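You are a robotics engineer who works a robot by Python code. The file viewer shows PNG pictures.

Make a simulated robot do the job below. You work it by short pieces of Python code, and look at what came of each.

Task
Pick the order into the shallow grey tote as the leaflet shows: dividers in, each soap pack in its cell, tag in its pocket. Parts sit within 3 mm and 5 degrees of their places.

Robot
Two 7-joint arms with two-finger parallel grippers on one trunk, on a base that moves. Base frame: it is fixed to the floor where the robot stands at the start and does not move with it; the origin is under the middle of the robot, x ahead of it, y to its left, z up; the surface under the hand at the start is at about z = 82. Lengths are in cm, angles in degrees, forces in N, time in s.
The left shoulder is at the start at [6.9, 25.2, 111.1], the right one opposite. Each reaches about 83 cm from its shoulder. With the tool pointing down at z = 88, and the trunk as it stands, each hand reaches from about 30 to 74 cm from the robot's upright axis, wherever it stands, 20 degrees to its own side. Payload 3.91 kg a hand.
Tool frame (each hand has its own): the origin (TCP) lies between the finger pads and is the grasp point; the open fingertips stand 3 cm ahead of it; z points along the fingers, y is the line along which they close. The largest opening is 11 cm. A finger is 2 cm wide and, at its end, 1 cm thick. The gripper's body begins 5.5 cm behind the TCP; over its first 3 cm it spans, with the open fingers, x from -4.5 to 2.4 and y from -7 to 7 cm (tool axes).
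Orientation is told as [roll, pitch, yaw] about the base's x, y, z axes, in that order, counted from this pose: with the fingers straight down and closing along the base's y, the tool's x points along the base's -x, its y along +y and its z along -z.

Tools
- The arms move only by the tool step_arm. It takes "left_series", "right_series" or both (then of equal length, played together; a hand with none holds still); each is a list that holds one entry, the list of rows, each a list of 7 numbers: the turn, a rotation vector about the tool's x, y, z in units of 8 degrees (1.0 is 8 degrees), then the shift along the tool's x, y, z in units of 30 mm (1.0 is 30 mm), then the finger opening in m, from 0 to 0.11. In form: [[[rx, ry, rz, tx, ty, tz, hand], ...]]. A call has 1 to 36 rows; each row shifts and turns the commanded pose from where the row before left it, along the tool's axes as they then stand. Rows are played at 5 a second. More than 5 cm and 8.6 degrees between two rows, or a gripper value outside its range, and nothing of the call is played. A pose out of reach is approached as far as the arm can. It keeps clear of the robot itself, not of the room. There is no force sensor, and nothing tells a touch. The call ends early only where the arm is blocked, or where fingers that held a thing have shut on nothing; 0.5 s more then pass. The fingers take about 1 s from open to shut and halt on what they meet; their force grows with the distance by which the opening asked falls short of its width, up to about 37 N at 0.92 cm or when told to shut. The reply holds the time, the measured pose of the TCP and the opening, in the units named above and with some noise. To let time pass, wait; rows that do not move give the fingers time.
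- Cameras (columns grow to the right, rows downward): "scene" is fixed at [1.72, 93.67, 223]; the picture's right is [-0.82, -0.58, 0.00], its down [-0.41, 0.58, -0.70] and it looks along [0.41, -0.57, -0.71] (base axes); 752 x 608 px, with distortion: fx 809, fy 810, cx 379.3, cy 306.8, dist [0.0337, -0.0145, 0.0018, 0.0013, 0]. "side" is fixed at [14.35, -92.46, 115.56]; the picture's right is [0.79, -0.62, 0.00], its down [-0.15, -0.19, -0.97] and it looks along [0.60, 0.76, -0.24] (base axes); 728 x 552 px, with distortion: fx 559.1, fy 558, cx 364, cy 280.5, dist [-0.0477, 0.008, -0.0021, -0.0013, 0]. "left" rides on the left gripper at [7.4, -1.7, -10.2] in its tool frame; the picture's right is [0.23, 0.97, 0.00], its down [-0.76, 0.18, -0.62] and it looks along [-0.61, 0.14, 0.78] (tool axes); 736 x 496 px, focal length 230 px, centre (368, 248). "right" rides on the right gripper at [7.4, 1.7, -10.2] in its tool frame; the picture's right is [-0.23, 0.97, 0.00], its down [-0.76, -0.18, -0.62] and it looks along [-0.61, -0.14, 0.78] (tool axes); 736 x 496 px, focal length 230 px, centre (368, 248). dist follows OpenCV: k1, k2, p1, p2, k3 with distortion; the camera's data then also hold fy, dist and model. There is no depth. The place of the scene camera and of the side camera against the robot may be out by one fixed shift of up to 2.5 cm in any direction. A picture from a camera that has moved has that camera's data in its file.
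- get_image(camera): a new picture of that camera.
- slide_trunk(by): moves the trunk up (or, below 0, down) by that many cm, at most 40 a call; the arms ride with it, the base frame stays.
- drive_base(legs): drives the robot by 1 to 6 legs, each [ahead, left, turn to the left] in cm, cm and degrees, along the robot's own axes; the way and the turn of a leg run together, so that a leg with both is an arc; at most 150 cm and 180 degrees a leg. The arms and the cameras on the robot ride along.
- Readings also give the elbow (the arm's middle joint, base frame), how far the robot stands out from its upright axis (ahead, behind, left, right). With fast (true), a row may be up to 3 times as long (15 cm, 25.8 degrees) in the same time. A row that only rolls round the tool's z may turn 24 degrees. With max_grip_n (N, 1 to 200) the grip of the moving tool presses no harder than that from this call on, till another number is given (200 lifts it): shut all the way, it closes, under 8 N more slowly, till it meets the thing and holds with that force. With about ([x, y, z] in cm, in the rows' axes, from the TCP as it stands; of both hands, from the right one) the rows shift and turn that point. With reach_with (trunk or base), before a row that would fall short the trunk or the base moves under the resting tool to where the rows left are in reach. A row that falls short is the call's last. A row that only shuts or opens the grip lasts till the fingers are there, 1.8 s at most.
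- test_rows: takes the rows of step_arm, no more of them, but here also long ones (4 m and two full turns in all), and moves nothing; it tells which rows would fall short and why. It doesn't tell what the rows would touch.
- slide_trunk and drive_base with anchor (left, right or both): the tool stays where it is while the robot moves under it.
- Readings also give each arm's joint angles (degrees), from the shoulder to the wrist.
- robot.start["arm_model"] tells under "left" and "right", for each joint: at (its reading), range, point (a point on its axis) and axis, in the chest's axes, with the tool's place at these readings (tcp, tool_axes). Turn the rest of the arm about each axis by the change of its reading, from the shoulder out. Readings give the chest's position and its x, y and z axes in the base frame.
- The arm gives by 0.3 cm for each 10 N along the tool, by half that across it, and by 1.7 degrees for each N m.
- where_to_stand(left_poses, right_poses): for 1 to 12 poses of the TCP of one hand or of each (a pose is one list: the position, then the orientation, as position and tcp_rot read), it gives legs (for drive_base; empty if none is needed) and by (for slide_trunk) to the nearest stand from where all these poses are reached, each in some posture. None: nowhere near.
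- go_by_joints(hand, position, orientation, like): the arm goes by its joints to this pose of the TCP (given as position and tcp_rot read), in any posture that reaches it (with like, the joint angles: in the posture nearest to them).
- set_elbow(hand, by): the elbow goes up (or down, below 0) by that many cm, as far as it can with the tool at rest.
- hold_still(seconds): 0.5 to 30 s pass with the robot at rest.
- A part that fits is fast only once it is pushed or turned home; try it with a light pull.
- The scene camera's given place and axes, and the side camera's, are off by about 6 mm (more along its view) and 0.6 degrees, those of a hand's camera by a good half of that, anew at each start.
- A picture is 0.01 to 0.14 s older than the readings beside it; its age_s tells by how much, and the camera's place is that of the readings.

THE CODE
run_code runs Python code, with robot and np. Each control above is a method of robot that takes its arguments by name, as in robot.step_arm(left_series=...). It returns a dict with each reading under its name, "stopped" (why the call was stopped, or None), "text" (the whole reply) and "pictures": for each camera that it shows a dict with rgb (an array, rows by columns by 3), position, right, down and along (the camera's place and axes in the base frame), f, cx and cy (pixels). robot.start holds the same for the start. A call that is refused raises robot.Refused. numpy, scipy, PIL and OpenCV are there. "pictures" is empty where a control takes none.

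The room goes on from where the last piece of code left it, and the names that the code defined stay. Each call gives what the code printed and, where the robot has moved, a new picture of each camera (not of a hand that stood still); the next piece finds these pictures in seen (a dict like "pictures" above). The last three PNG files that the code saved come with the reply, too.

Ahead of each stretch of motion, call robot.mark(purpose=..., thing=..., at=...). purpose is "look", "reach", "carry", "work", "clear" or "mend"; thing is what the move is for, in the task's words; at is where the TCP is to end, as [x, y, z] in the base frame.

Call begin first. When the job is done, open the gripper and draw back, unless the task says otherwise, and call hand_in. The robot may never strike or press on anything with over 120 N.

Request:
begin()

```text
The code runs in /workdir/runs/start0.
time_s: 0.0
left_position: [43.19, 2.87, 117.68]
left_tcp_rot: [-0.1, 0.0, 0.0]
left_width: 11.0
left_joint angles: [149.3, 15.7, -83.6, 89.6, -60.1, 103.6, -100.7]
left_elbow: [35.05, 31.12, 128.04]
right_position: [40.29, -36.94, 109.75]
right_tcp_rot: [0.0, 0.0, -0.1]
right_width: 10.96
right_joint angles: [16.4, 122.8, 26.2, 114.8, 123.5, -86.0, 34.8]
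right_elbow: [13.7, -52.57, 129.39]
trunk travel left (down, up): [-37.6, 13.9]
robot x, y, heading: [-0.03, 0.33, 0.2]
stands out: [47.6, 29.9, 37.7, 60.6]
chest position: [5.06, -0.06, 112.14]
chest axes: [[0.8753, 0.0, -0.4835], [0.0, 1.0, 0.0], [0.4835, 0.0, 0.8753]]
at 0 s; pictures: scene, right, left, side
```

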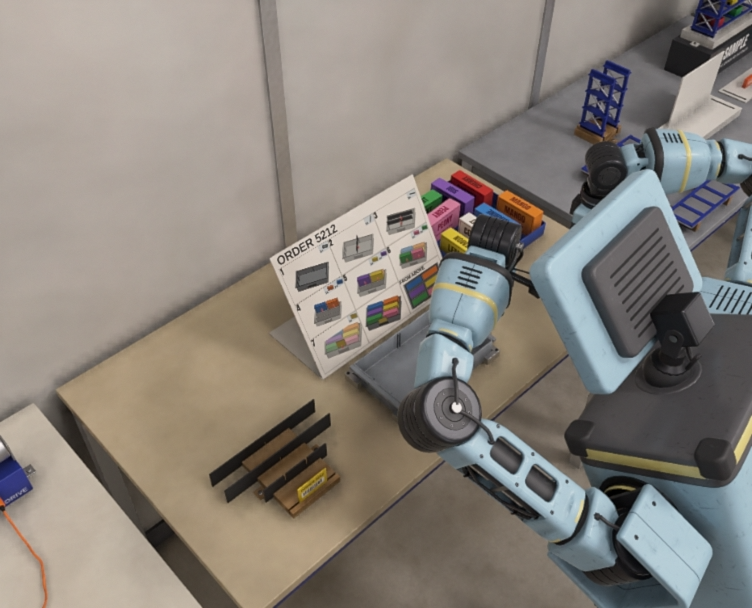

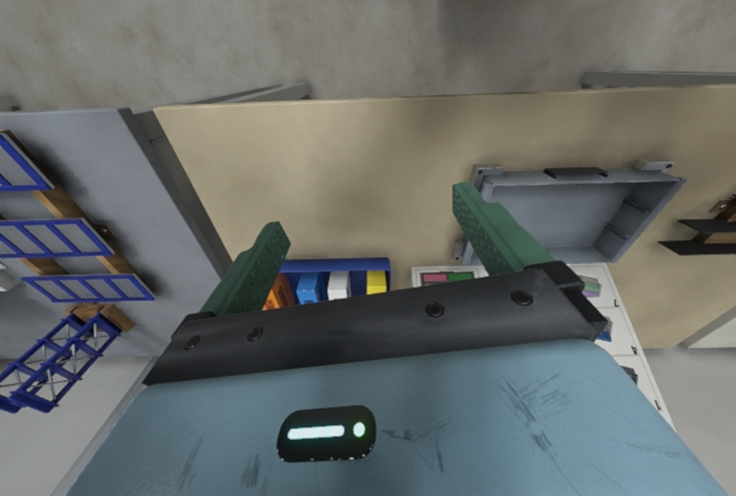

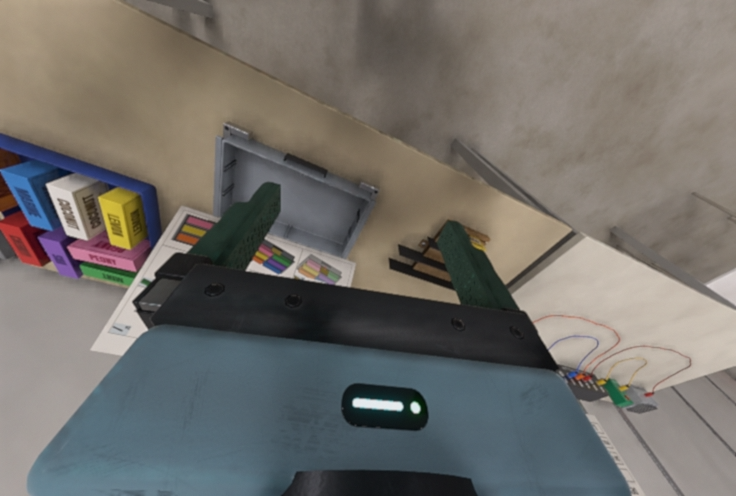

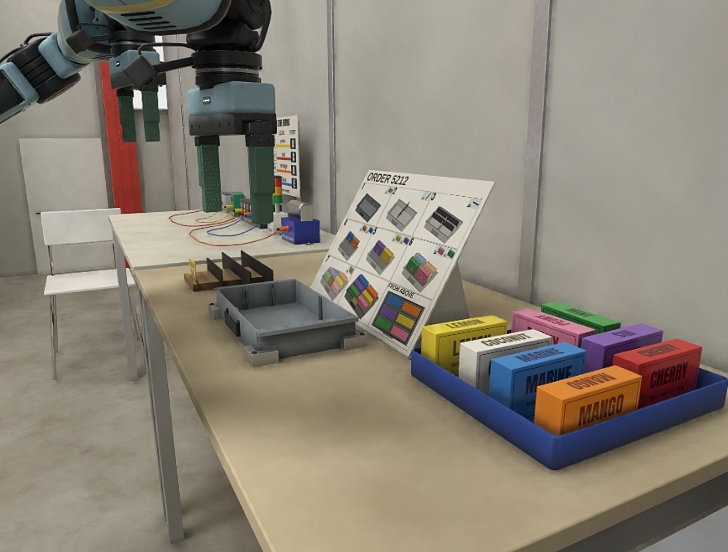

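```python
from PIL import Image
import cv2, json
print(robot.start.keys())
P=robot.start['pictures']
for k,v in P.items():
    print(k,{a:(b if a!='rgb' else b.shape) for a,b in v.items()})
def crop(p,box,s,name):
    im=Image.fromarray(p['rgb'] if isinstance(p,dict) else p).crop(box)
    im=im.resize((int(im.width*s),int(im.height*s)),Image.BICUBIC); im.save(name)
crop(P['scene'],(260,165,460,385),6,'a.png')
crop(P['side'],(300,160,510,365),6,'b.png')
print(robot.start['arm_model'])
print([m for m in dir(robot) if not m.startswith('_')])
```

```text
dict_keys(['stopped', 'text', 'time_s', 'left_position', 'left_tcp_rot', 'left_width', 'left_joint angles', 'left_elbow', 'right_position', 'right_tcp_rot', 'right_width', 'right_joint angles', 'right_elbow', 'trunk travel left (down, up)', 'robot x, y, heading', 'stands out', 'chest position', 'chest axes', 'pictures', 'arm_model'])
scene {'position': array([  1.72,  93.67, 223.  ]), 'right': array([-0.8165, -0.5774,  0.    ]), 'down': array([-0.4113,  0.5816, -0.7019]), 'along': array([ 0.4053, -0.5731, -0.7123]), 'f': 809.0, 'cx': 379.3, 'cy': 306.8, 'fy': 810.0, 'dist': array([ 0.0337, -0.0145,  0.0018,  0.0013,  0.    ]), 'model': 'radial', 'age_s': 0.075, 'rgb': (608, 752, 3)}
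right {'position': array([ 33.04, -35.24, 119.98]), 'right': array([0.2283, 0.9736, 0.0021]), 'down': array([ 0.7613, -0.1798,  0.6229]), 'along': array([ 0.6068, -0.1406, -0.7823]), 'f': 230.5, 'cx': 368.0, 'cy': 248.0, 'age_s': 0.096, 'rgb': (496, 736, 3)}
left {'position': array([ 35.66,   1.14, 127.89]), 'right': array([-2.289e-01,  9.735e-01,  2.000e-04]), 'down': array([0.762 , 0.1791, 0.6222]), 'along': array([ 0.6057,  0.1426, -0.7829]), 'f': 230.5, 'cx': 368.0, 'cy': 248.0, 'age_s': 0.085, 'rgb': (496, 736, 3)}
side {'position': array([ 14.35, -92.46, 115.56]), 'right': array([ 0.7869, -0.6171,  0.    ]), 'down': array([-0.1496, -0.1908, -0.9702]), 'along': array([ 0.5986,  0.7634, -0.2424]), 'f': 559.1, 'cx': 364.0, 'cy': 280.5, 'fy': 558.0, 'dist': array([-0.0477,  0.008 , -0.0021, -0.0013,  0.    ]), 'model': 'radial', 'age_s': 0.088, 'rgb': (552, 728, 3)}
{'left': {'at': [149.26, 15.72, -83.63, 89.61, -60.11, 103.57, -100.71], 'range': [[-66.0, 170.0], [-23.0, 147.0], [-147.0, 147.0], [2.0, 144.0], [-164.0, 164.0], [-115.0, 115.0], [-172.0, 172.0]], 'point': [[2.0, 18.2, 0.0], [2.0, 25.2, 0.0], [6.91, 27.91, 8.26], [18.5, 31.35, 28.4], [20.42, 22.79, 33.76], [21.37, 2.85, 39.9], [24.04, 2.85, 35.09]], 'axis': [[0.0, -1.0, 0.0], [-0.8595, 0.0, 0.5111], [-0.492, -0.271, -0.8274], [0.8696, -0.1069, -0.4821], [-0.0456, 0.9548, -0.2939], [0.8596, 0.1874, 0.4754], [-0.484, 0.0005, 0.875]], 'slides': [False, False, False, False, False, False, False], 'tcp': [30.57, 2.84, 23.28], 'tool_axes': [[-0.875, -0.0015, -0.484], [-0.0011, 1.0, -0.0012], [0.484, -0.0005, -0.875]]}, 'right': {'at': [16.43, 122.76, 26.17, 114.76, 123.47, -86.05, 34.81], 'range': [[-66.0, 170.0], [-23.0, 147.0], [-147.0, 147.0], [2.0, 144.0], [-164.0, 164.0], [-115.0, 115.0], [-172.0, 172.0]], 'point':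 [[2.0, -18.2, 0.0], [2.0, -25.2, 0.0], [0.47, -33.6, 5.18], [-0.82, -52.47, 19.1], [7.09, -48.87, 24.59], [22.77, -36.98, 31.61], [25.43, -36.98, 26.79]], 'axis': [[0.0, -1.0, 0.0], [-0.9592, 0.0, -0.2828], [-0.153, -0.8409, 0.519], [-0.6364, 0.4857, 0.5992], [0.7506, 0.5689, 0.3361], [0.4992, -0.8214, 0.2757], [0.4836, 0.0002, -0.8753]], 'slides': [False, False, False, False, False, False, False], 'tcp': [31.96, -36.98, 14.98], 'tool_axes': [[-0.8753, 0.0007, -0.4836], [0.0005, 1.0, 0.0005], [0.4836, 0.0002, -0.8753]]}}
['Refused', 'start']
at 0 s; pictures: a.png, b.png
```

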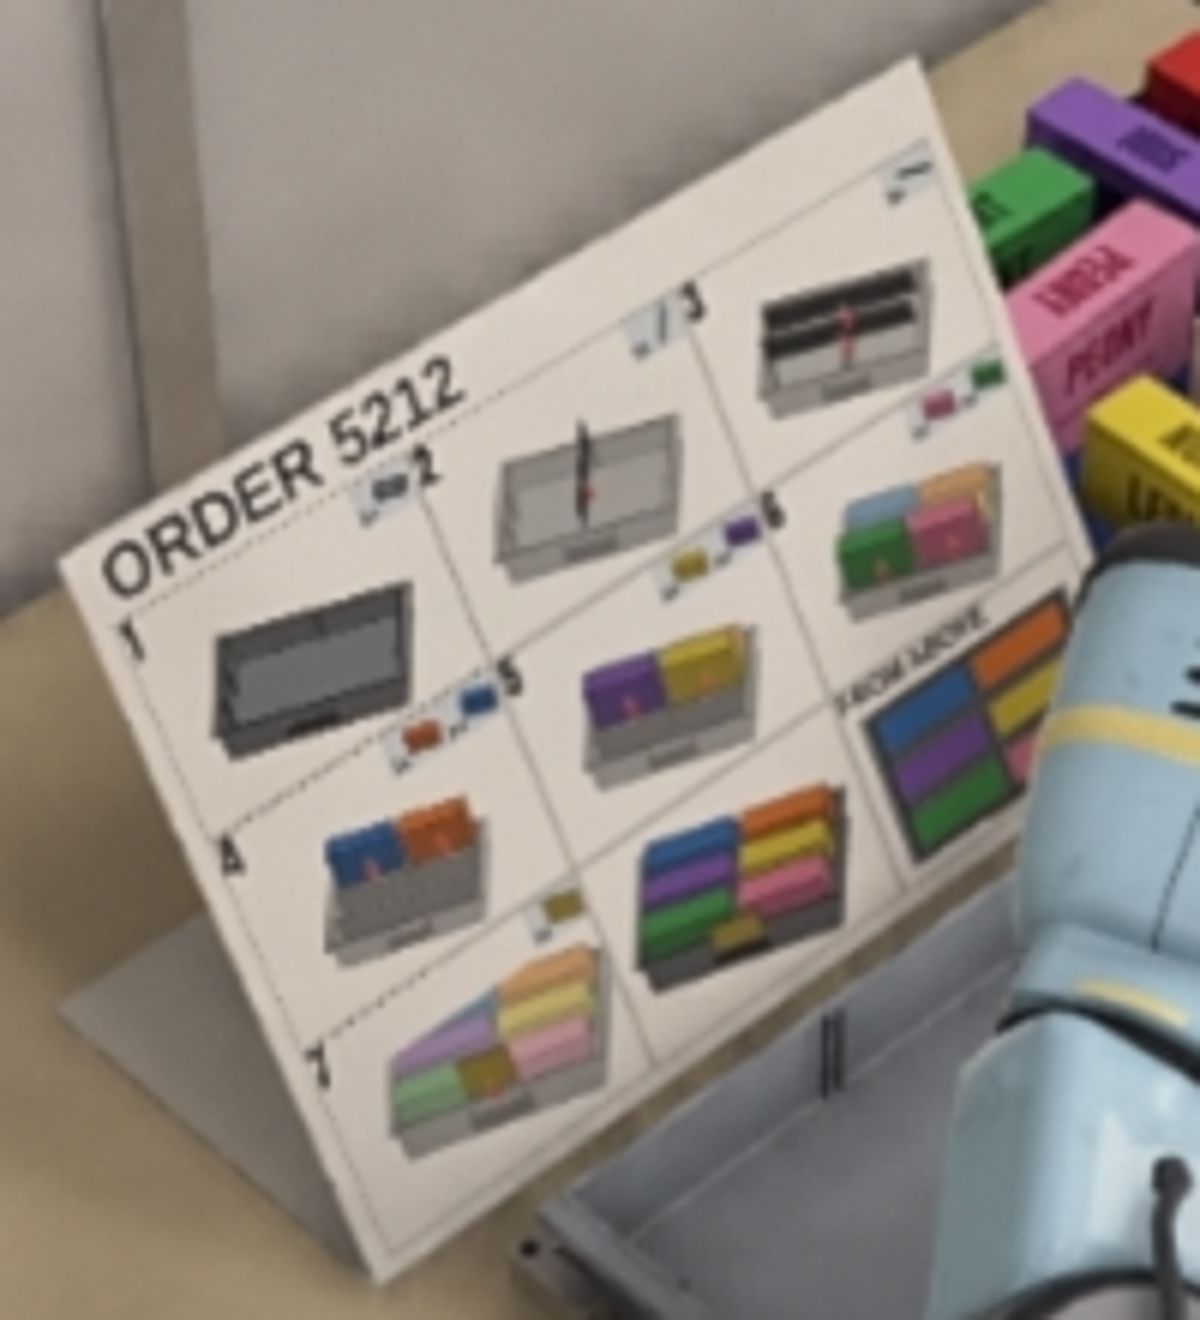

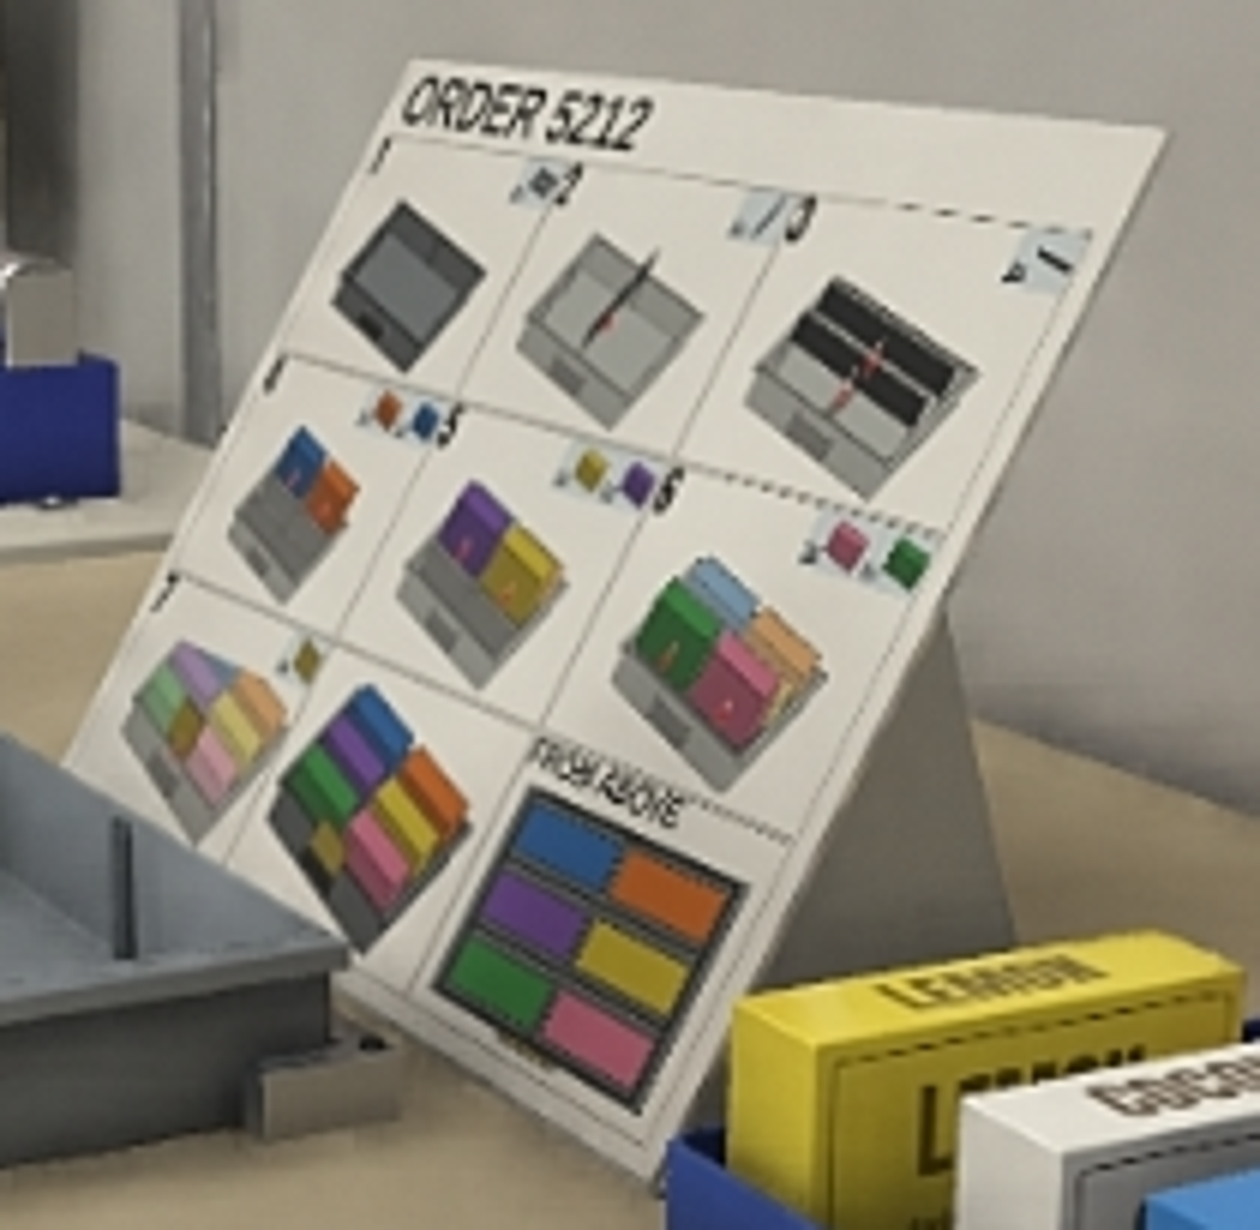

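```python
def getp(cam):
    r=robot.get_image(camera=cam)
    return r['pictures'][cam]
def avg(cam,n=6):
    ps=[getp(cam) for _ in range(n)]
    p=dict(ps[-1]); p['rgb']=np.clip(np.mean([q['rgb'].astype(float) for q in ps],0)+.5,0,255).astype(np.uint8)
    for k in ['position','right','down','along']:
        p[k]=np.mean([q[k] for q in ps],0)
    return p
r=robot.get_image(camera='left'); print(r['text'], r.keys())
S0={c:avg(c,8) for c in ['scene','side','left','right']}
crop(S0['scene'],(195,385,355,530),8,'a.png')
crop(S0['side'],(175,235,385,375),7,'b.png')
crop(S0['scene'],(330,300,510,440),7,'c.png')
```

```text
taken dict_keys(['stopped', 'text', 'taken', 'pictures'])
at 0 s; pictures: a.png, b.png, c.png
```

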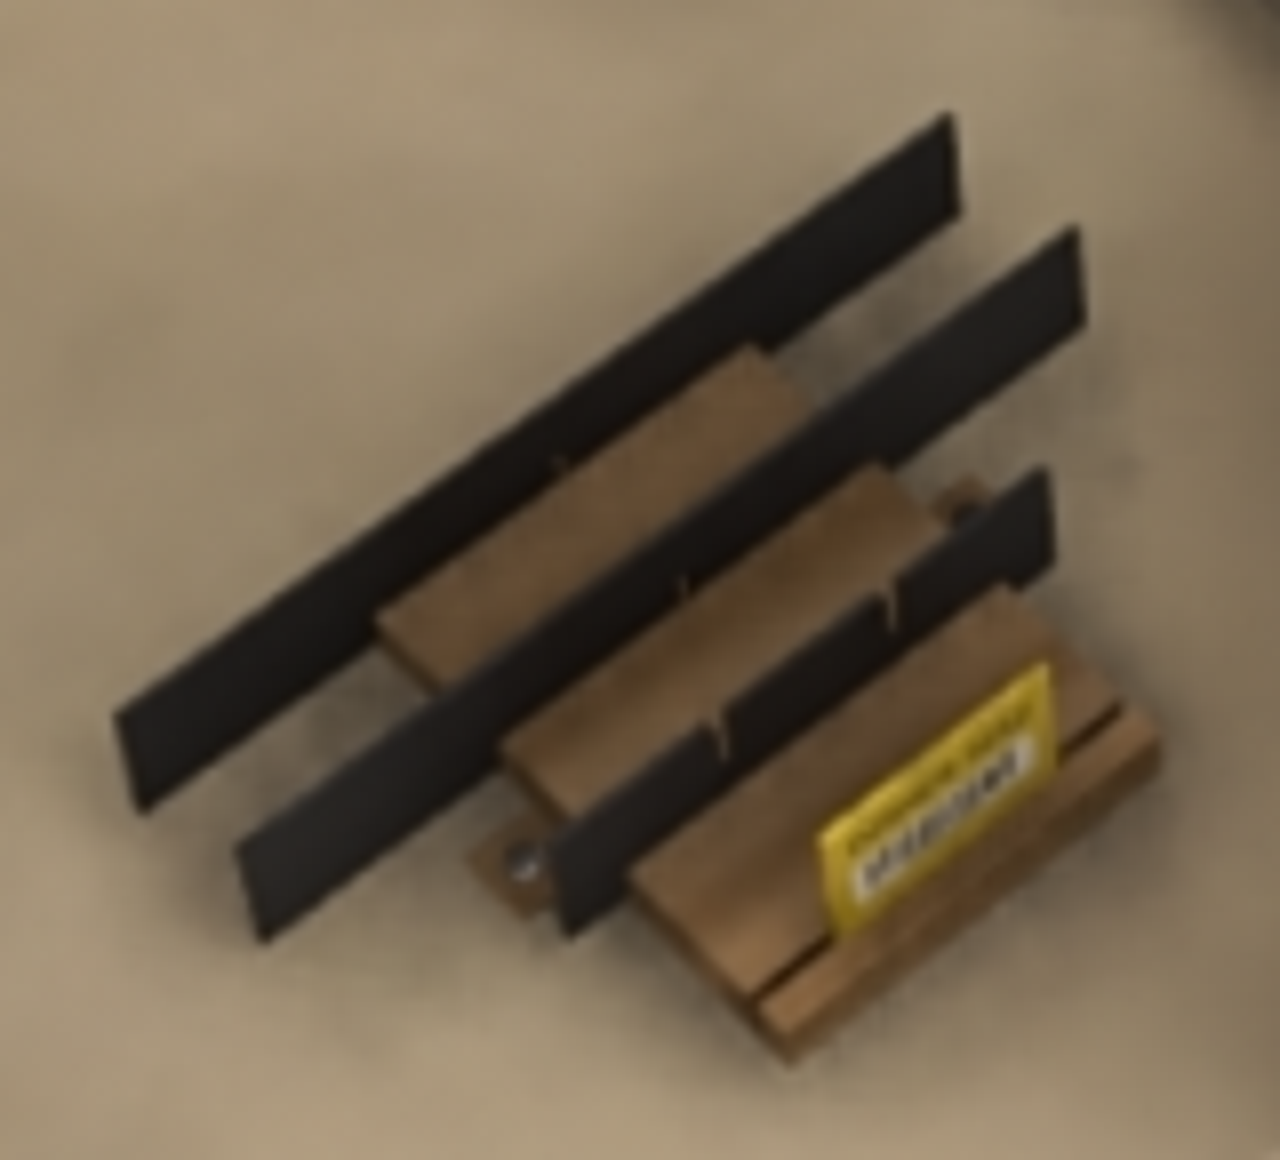

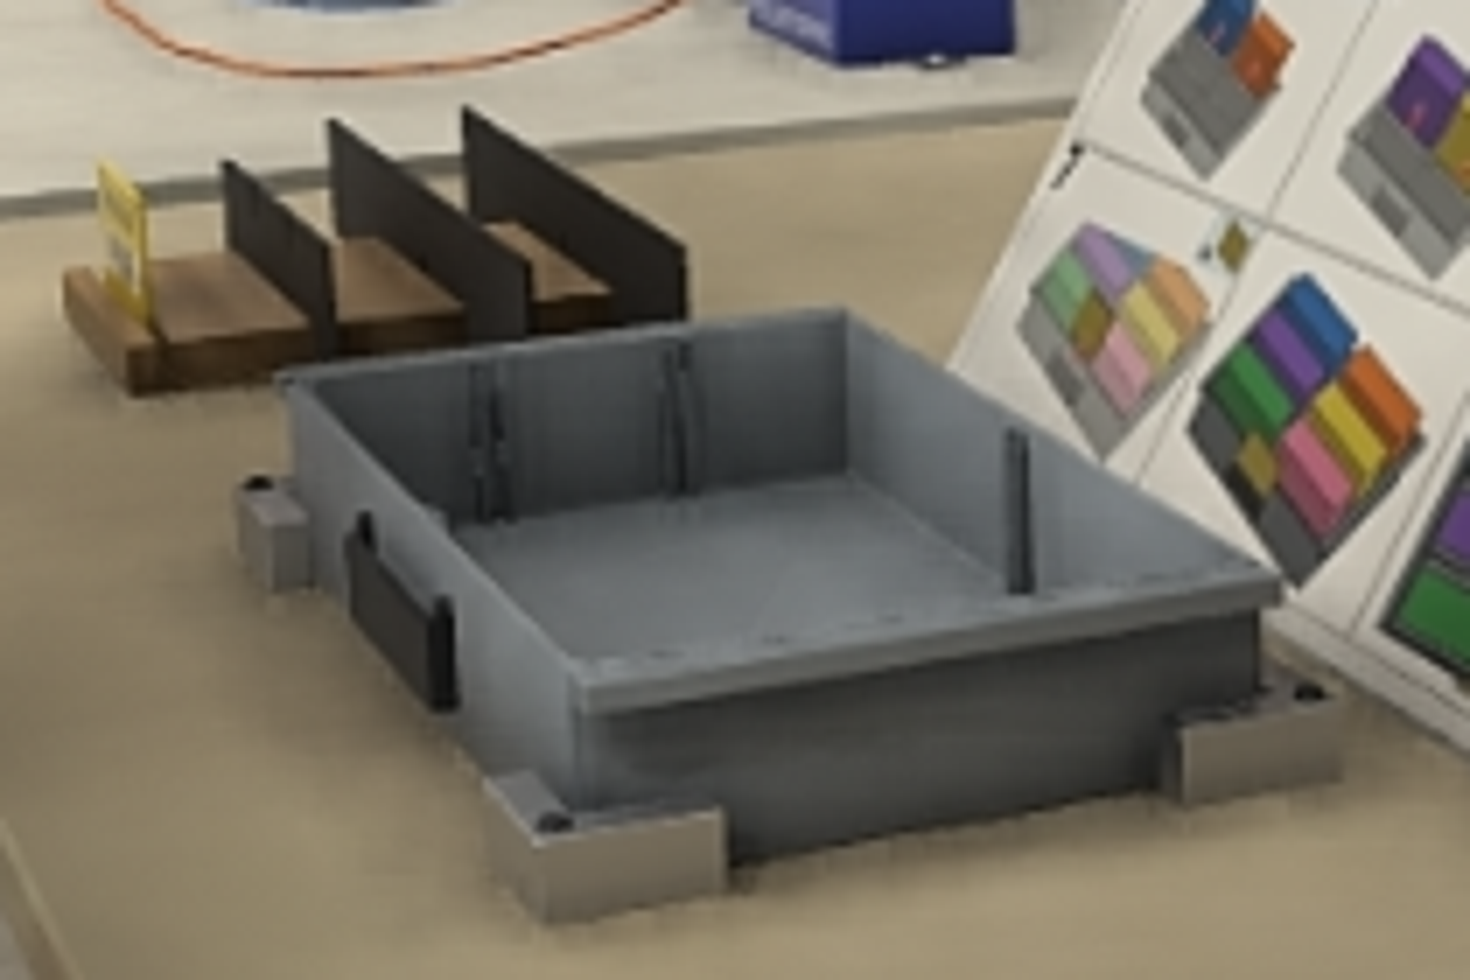

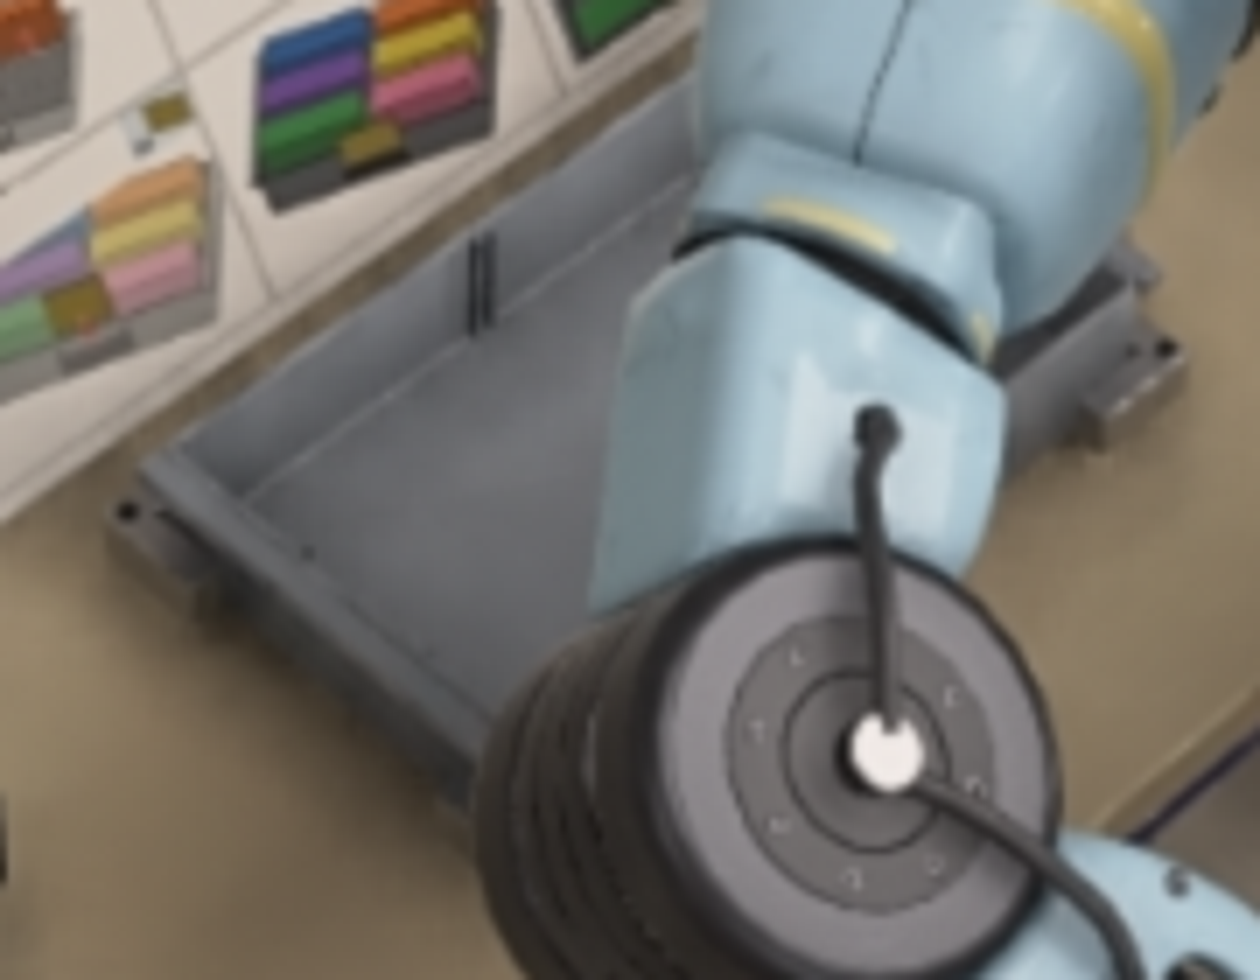

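```python
crop(S0['left'],(200,110,400,270),7,'a.png')
crop(S0['right'],(440,145,736,285),5,'b.png')
crop(S0['left'],(370,200,510,300),8,'c.png')
```

```text
at 0 s; pictures: a.png, b.png, c.png
```

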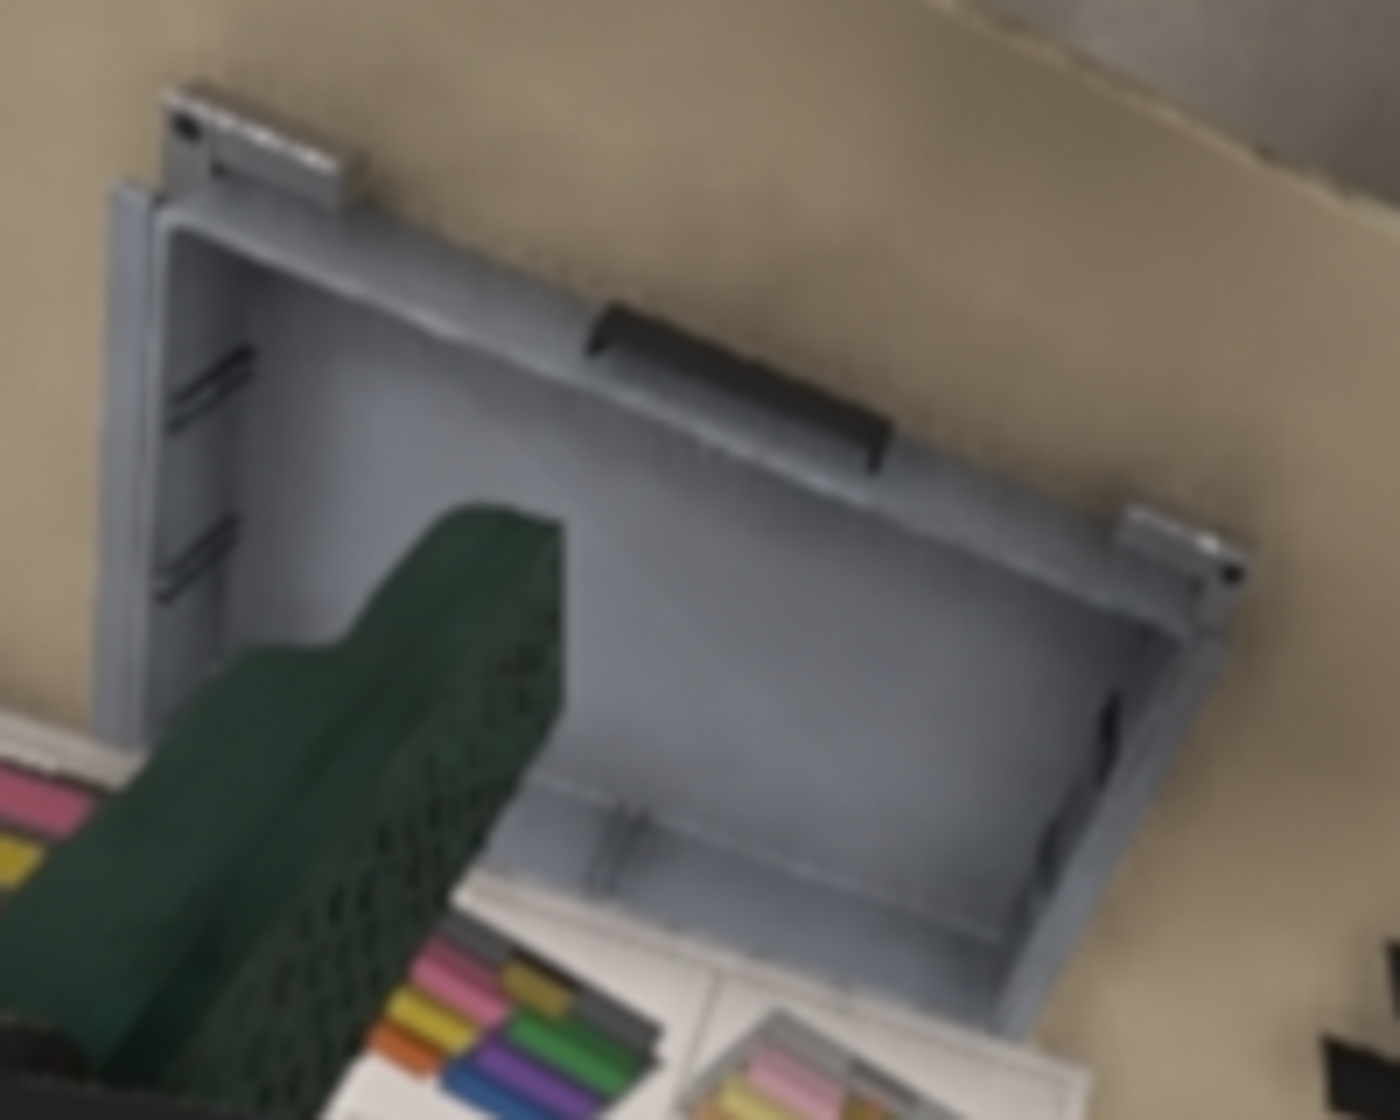

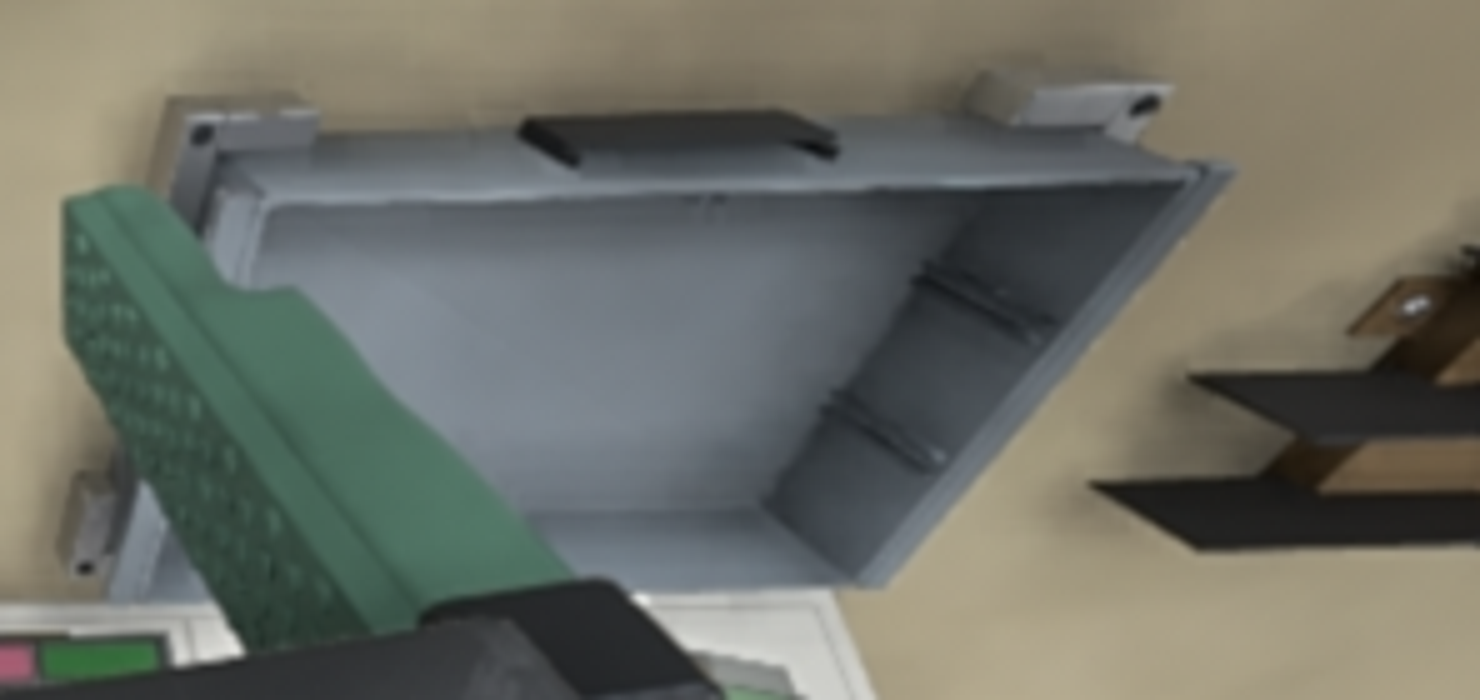

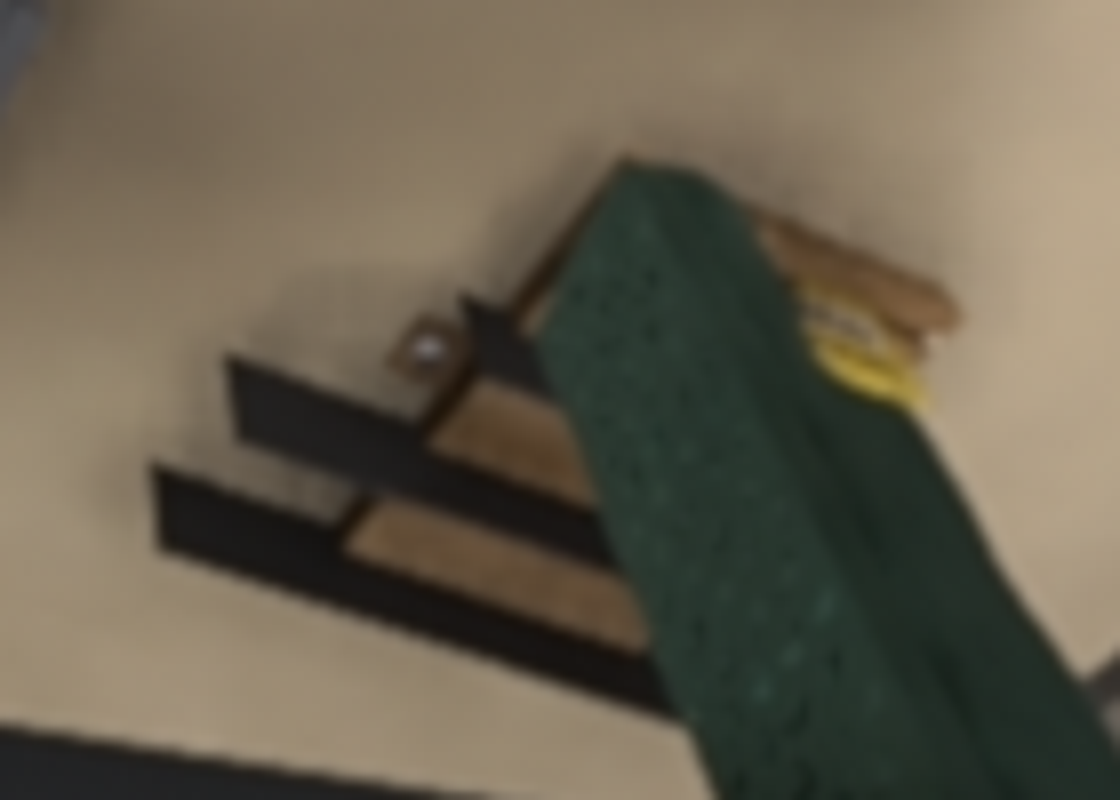

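```python
crop(S0['left'],(0,120,180,300),7,'a.png')
crop(S0['side'],(400,285,728,480),4.5,'b.png')
crop(S0['scene'],(410,155,560,265),9,'c.png')
```

```text
at 0 s; pictures: a.png, b.png, c.png
```

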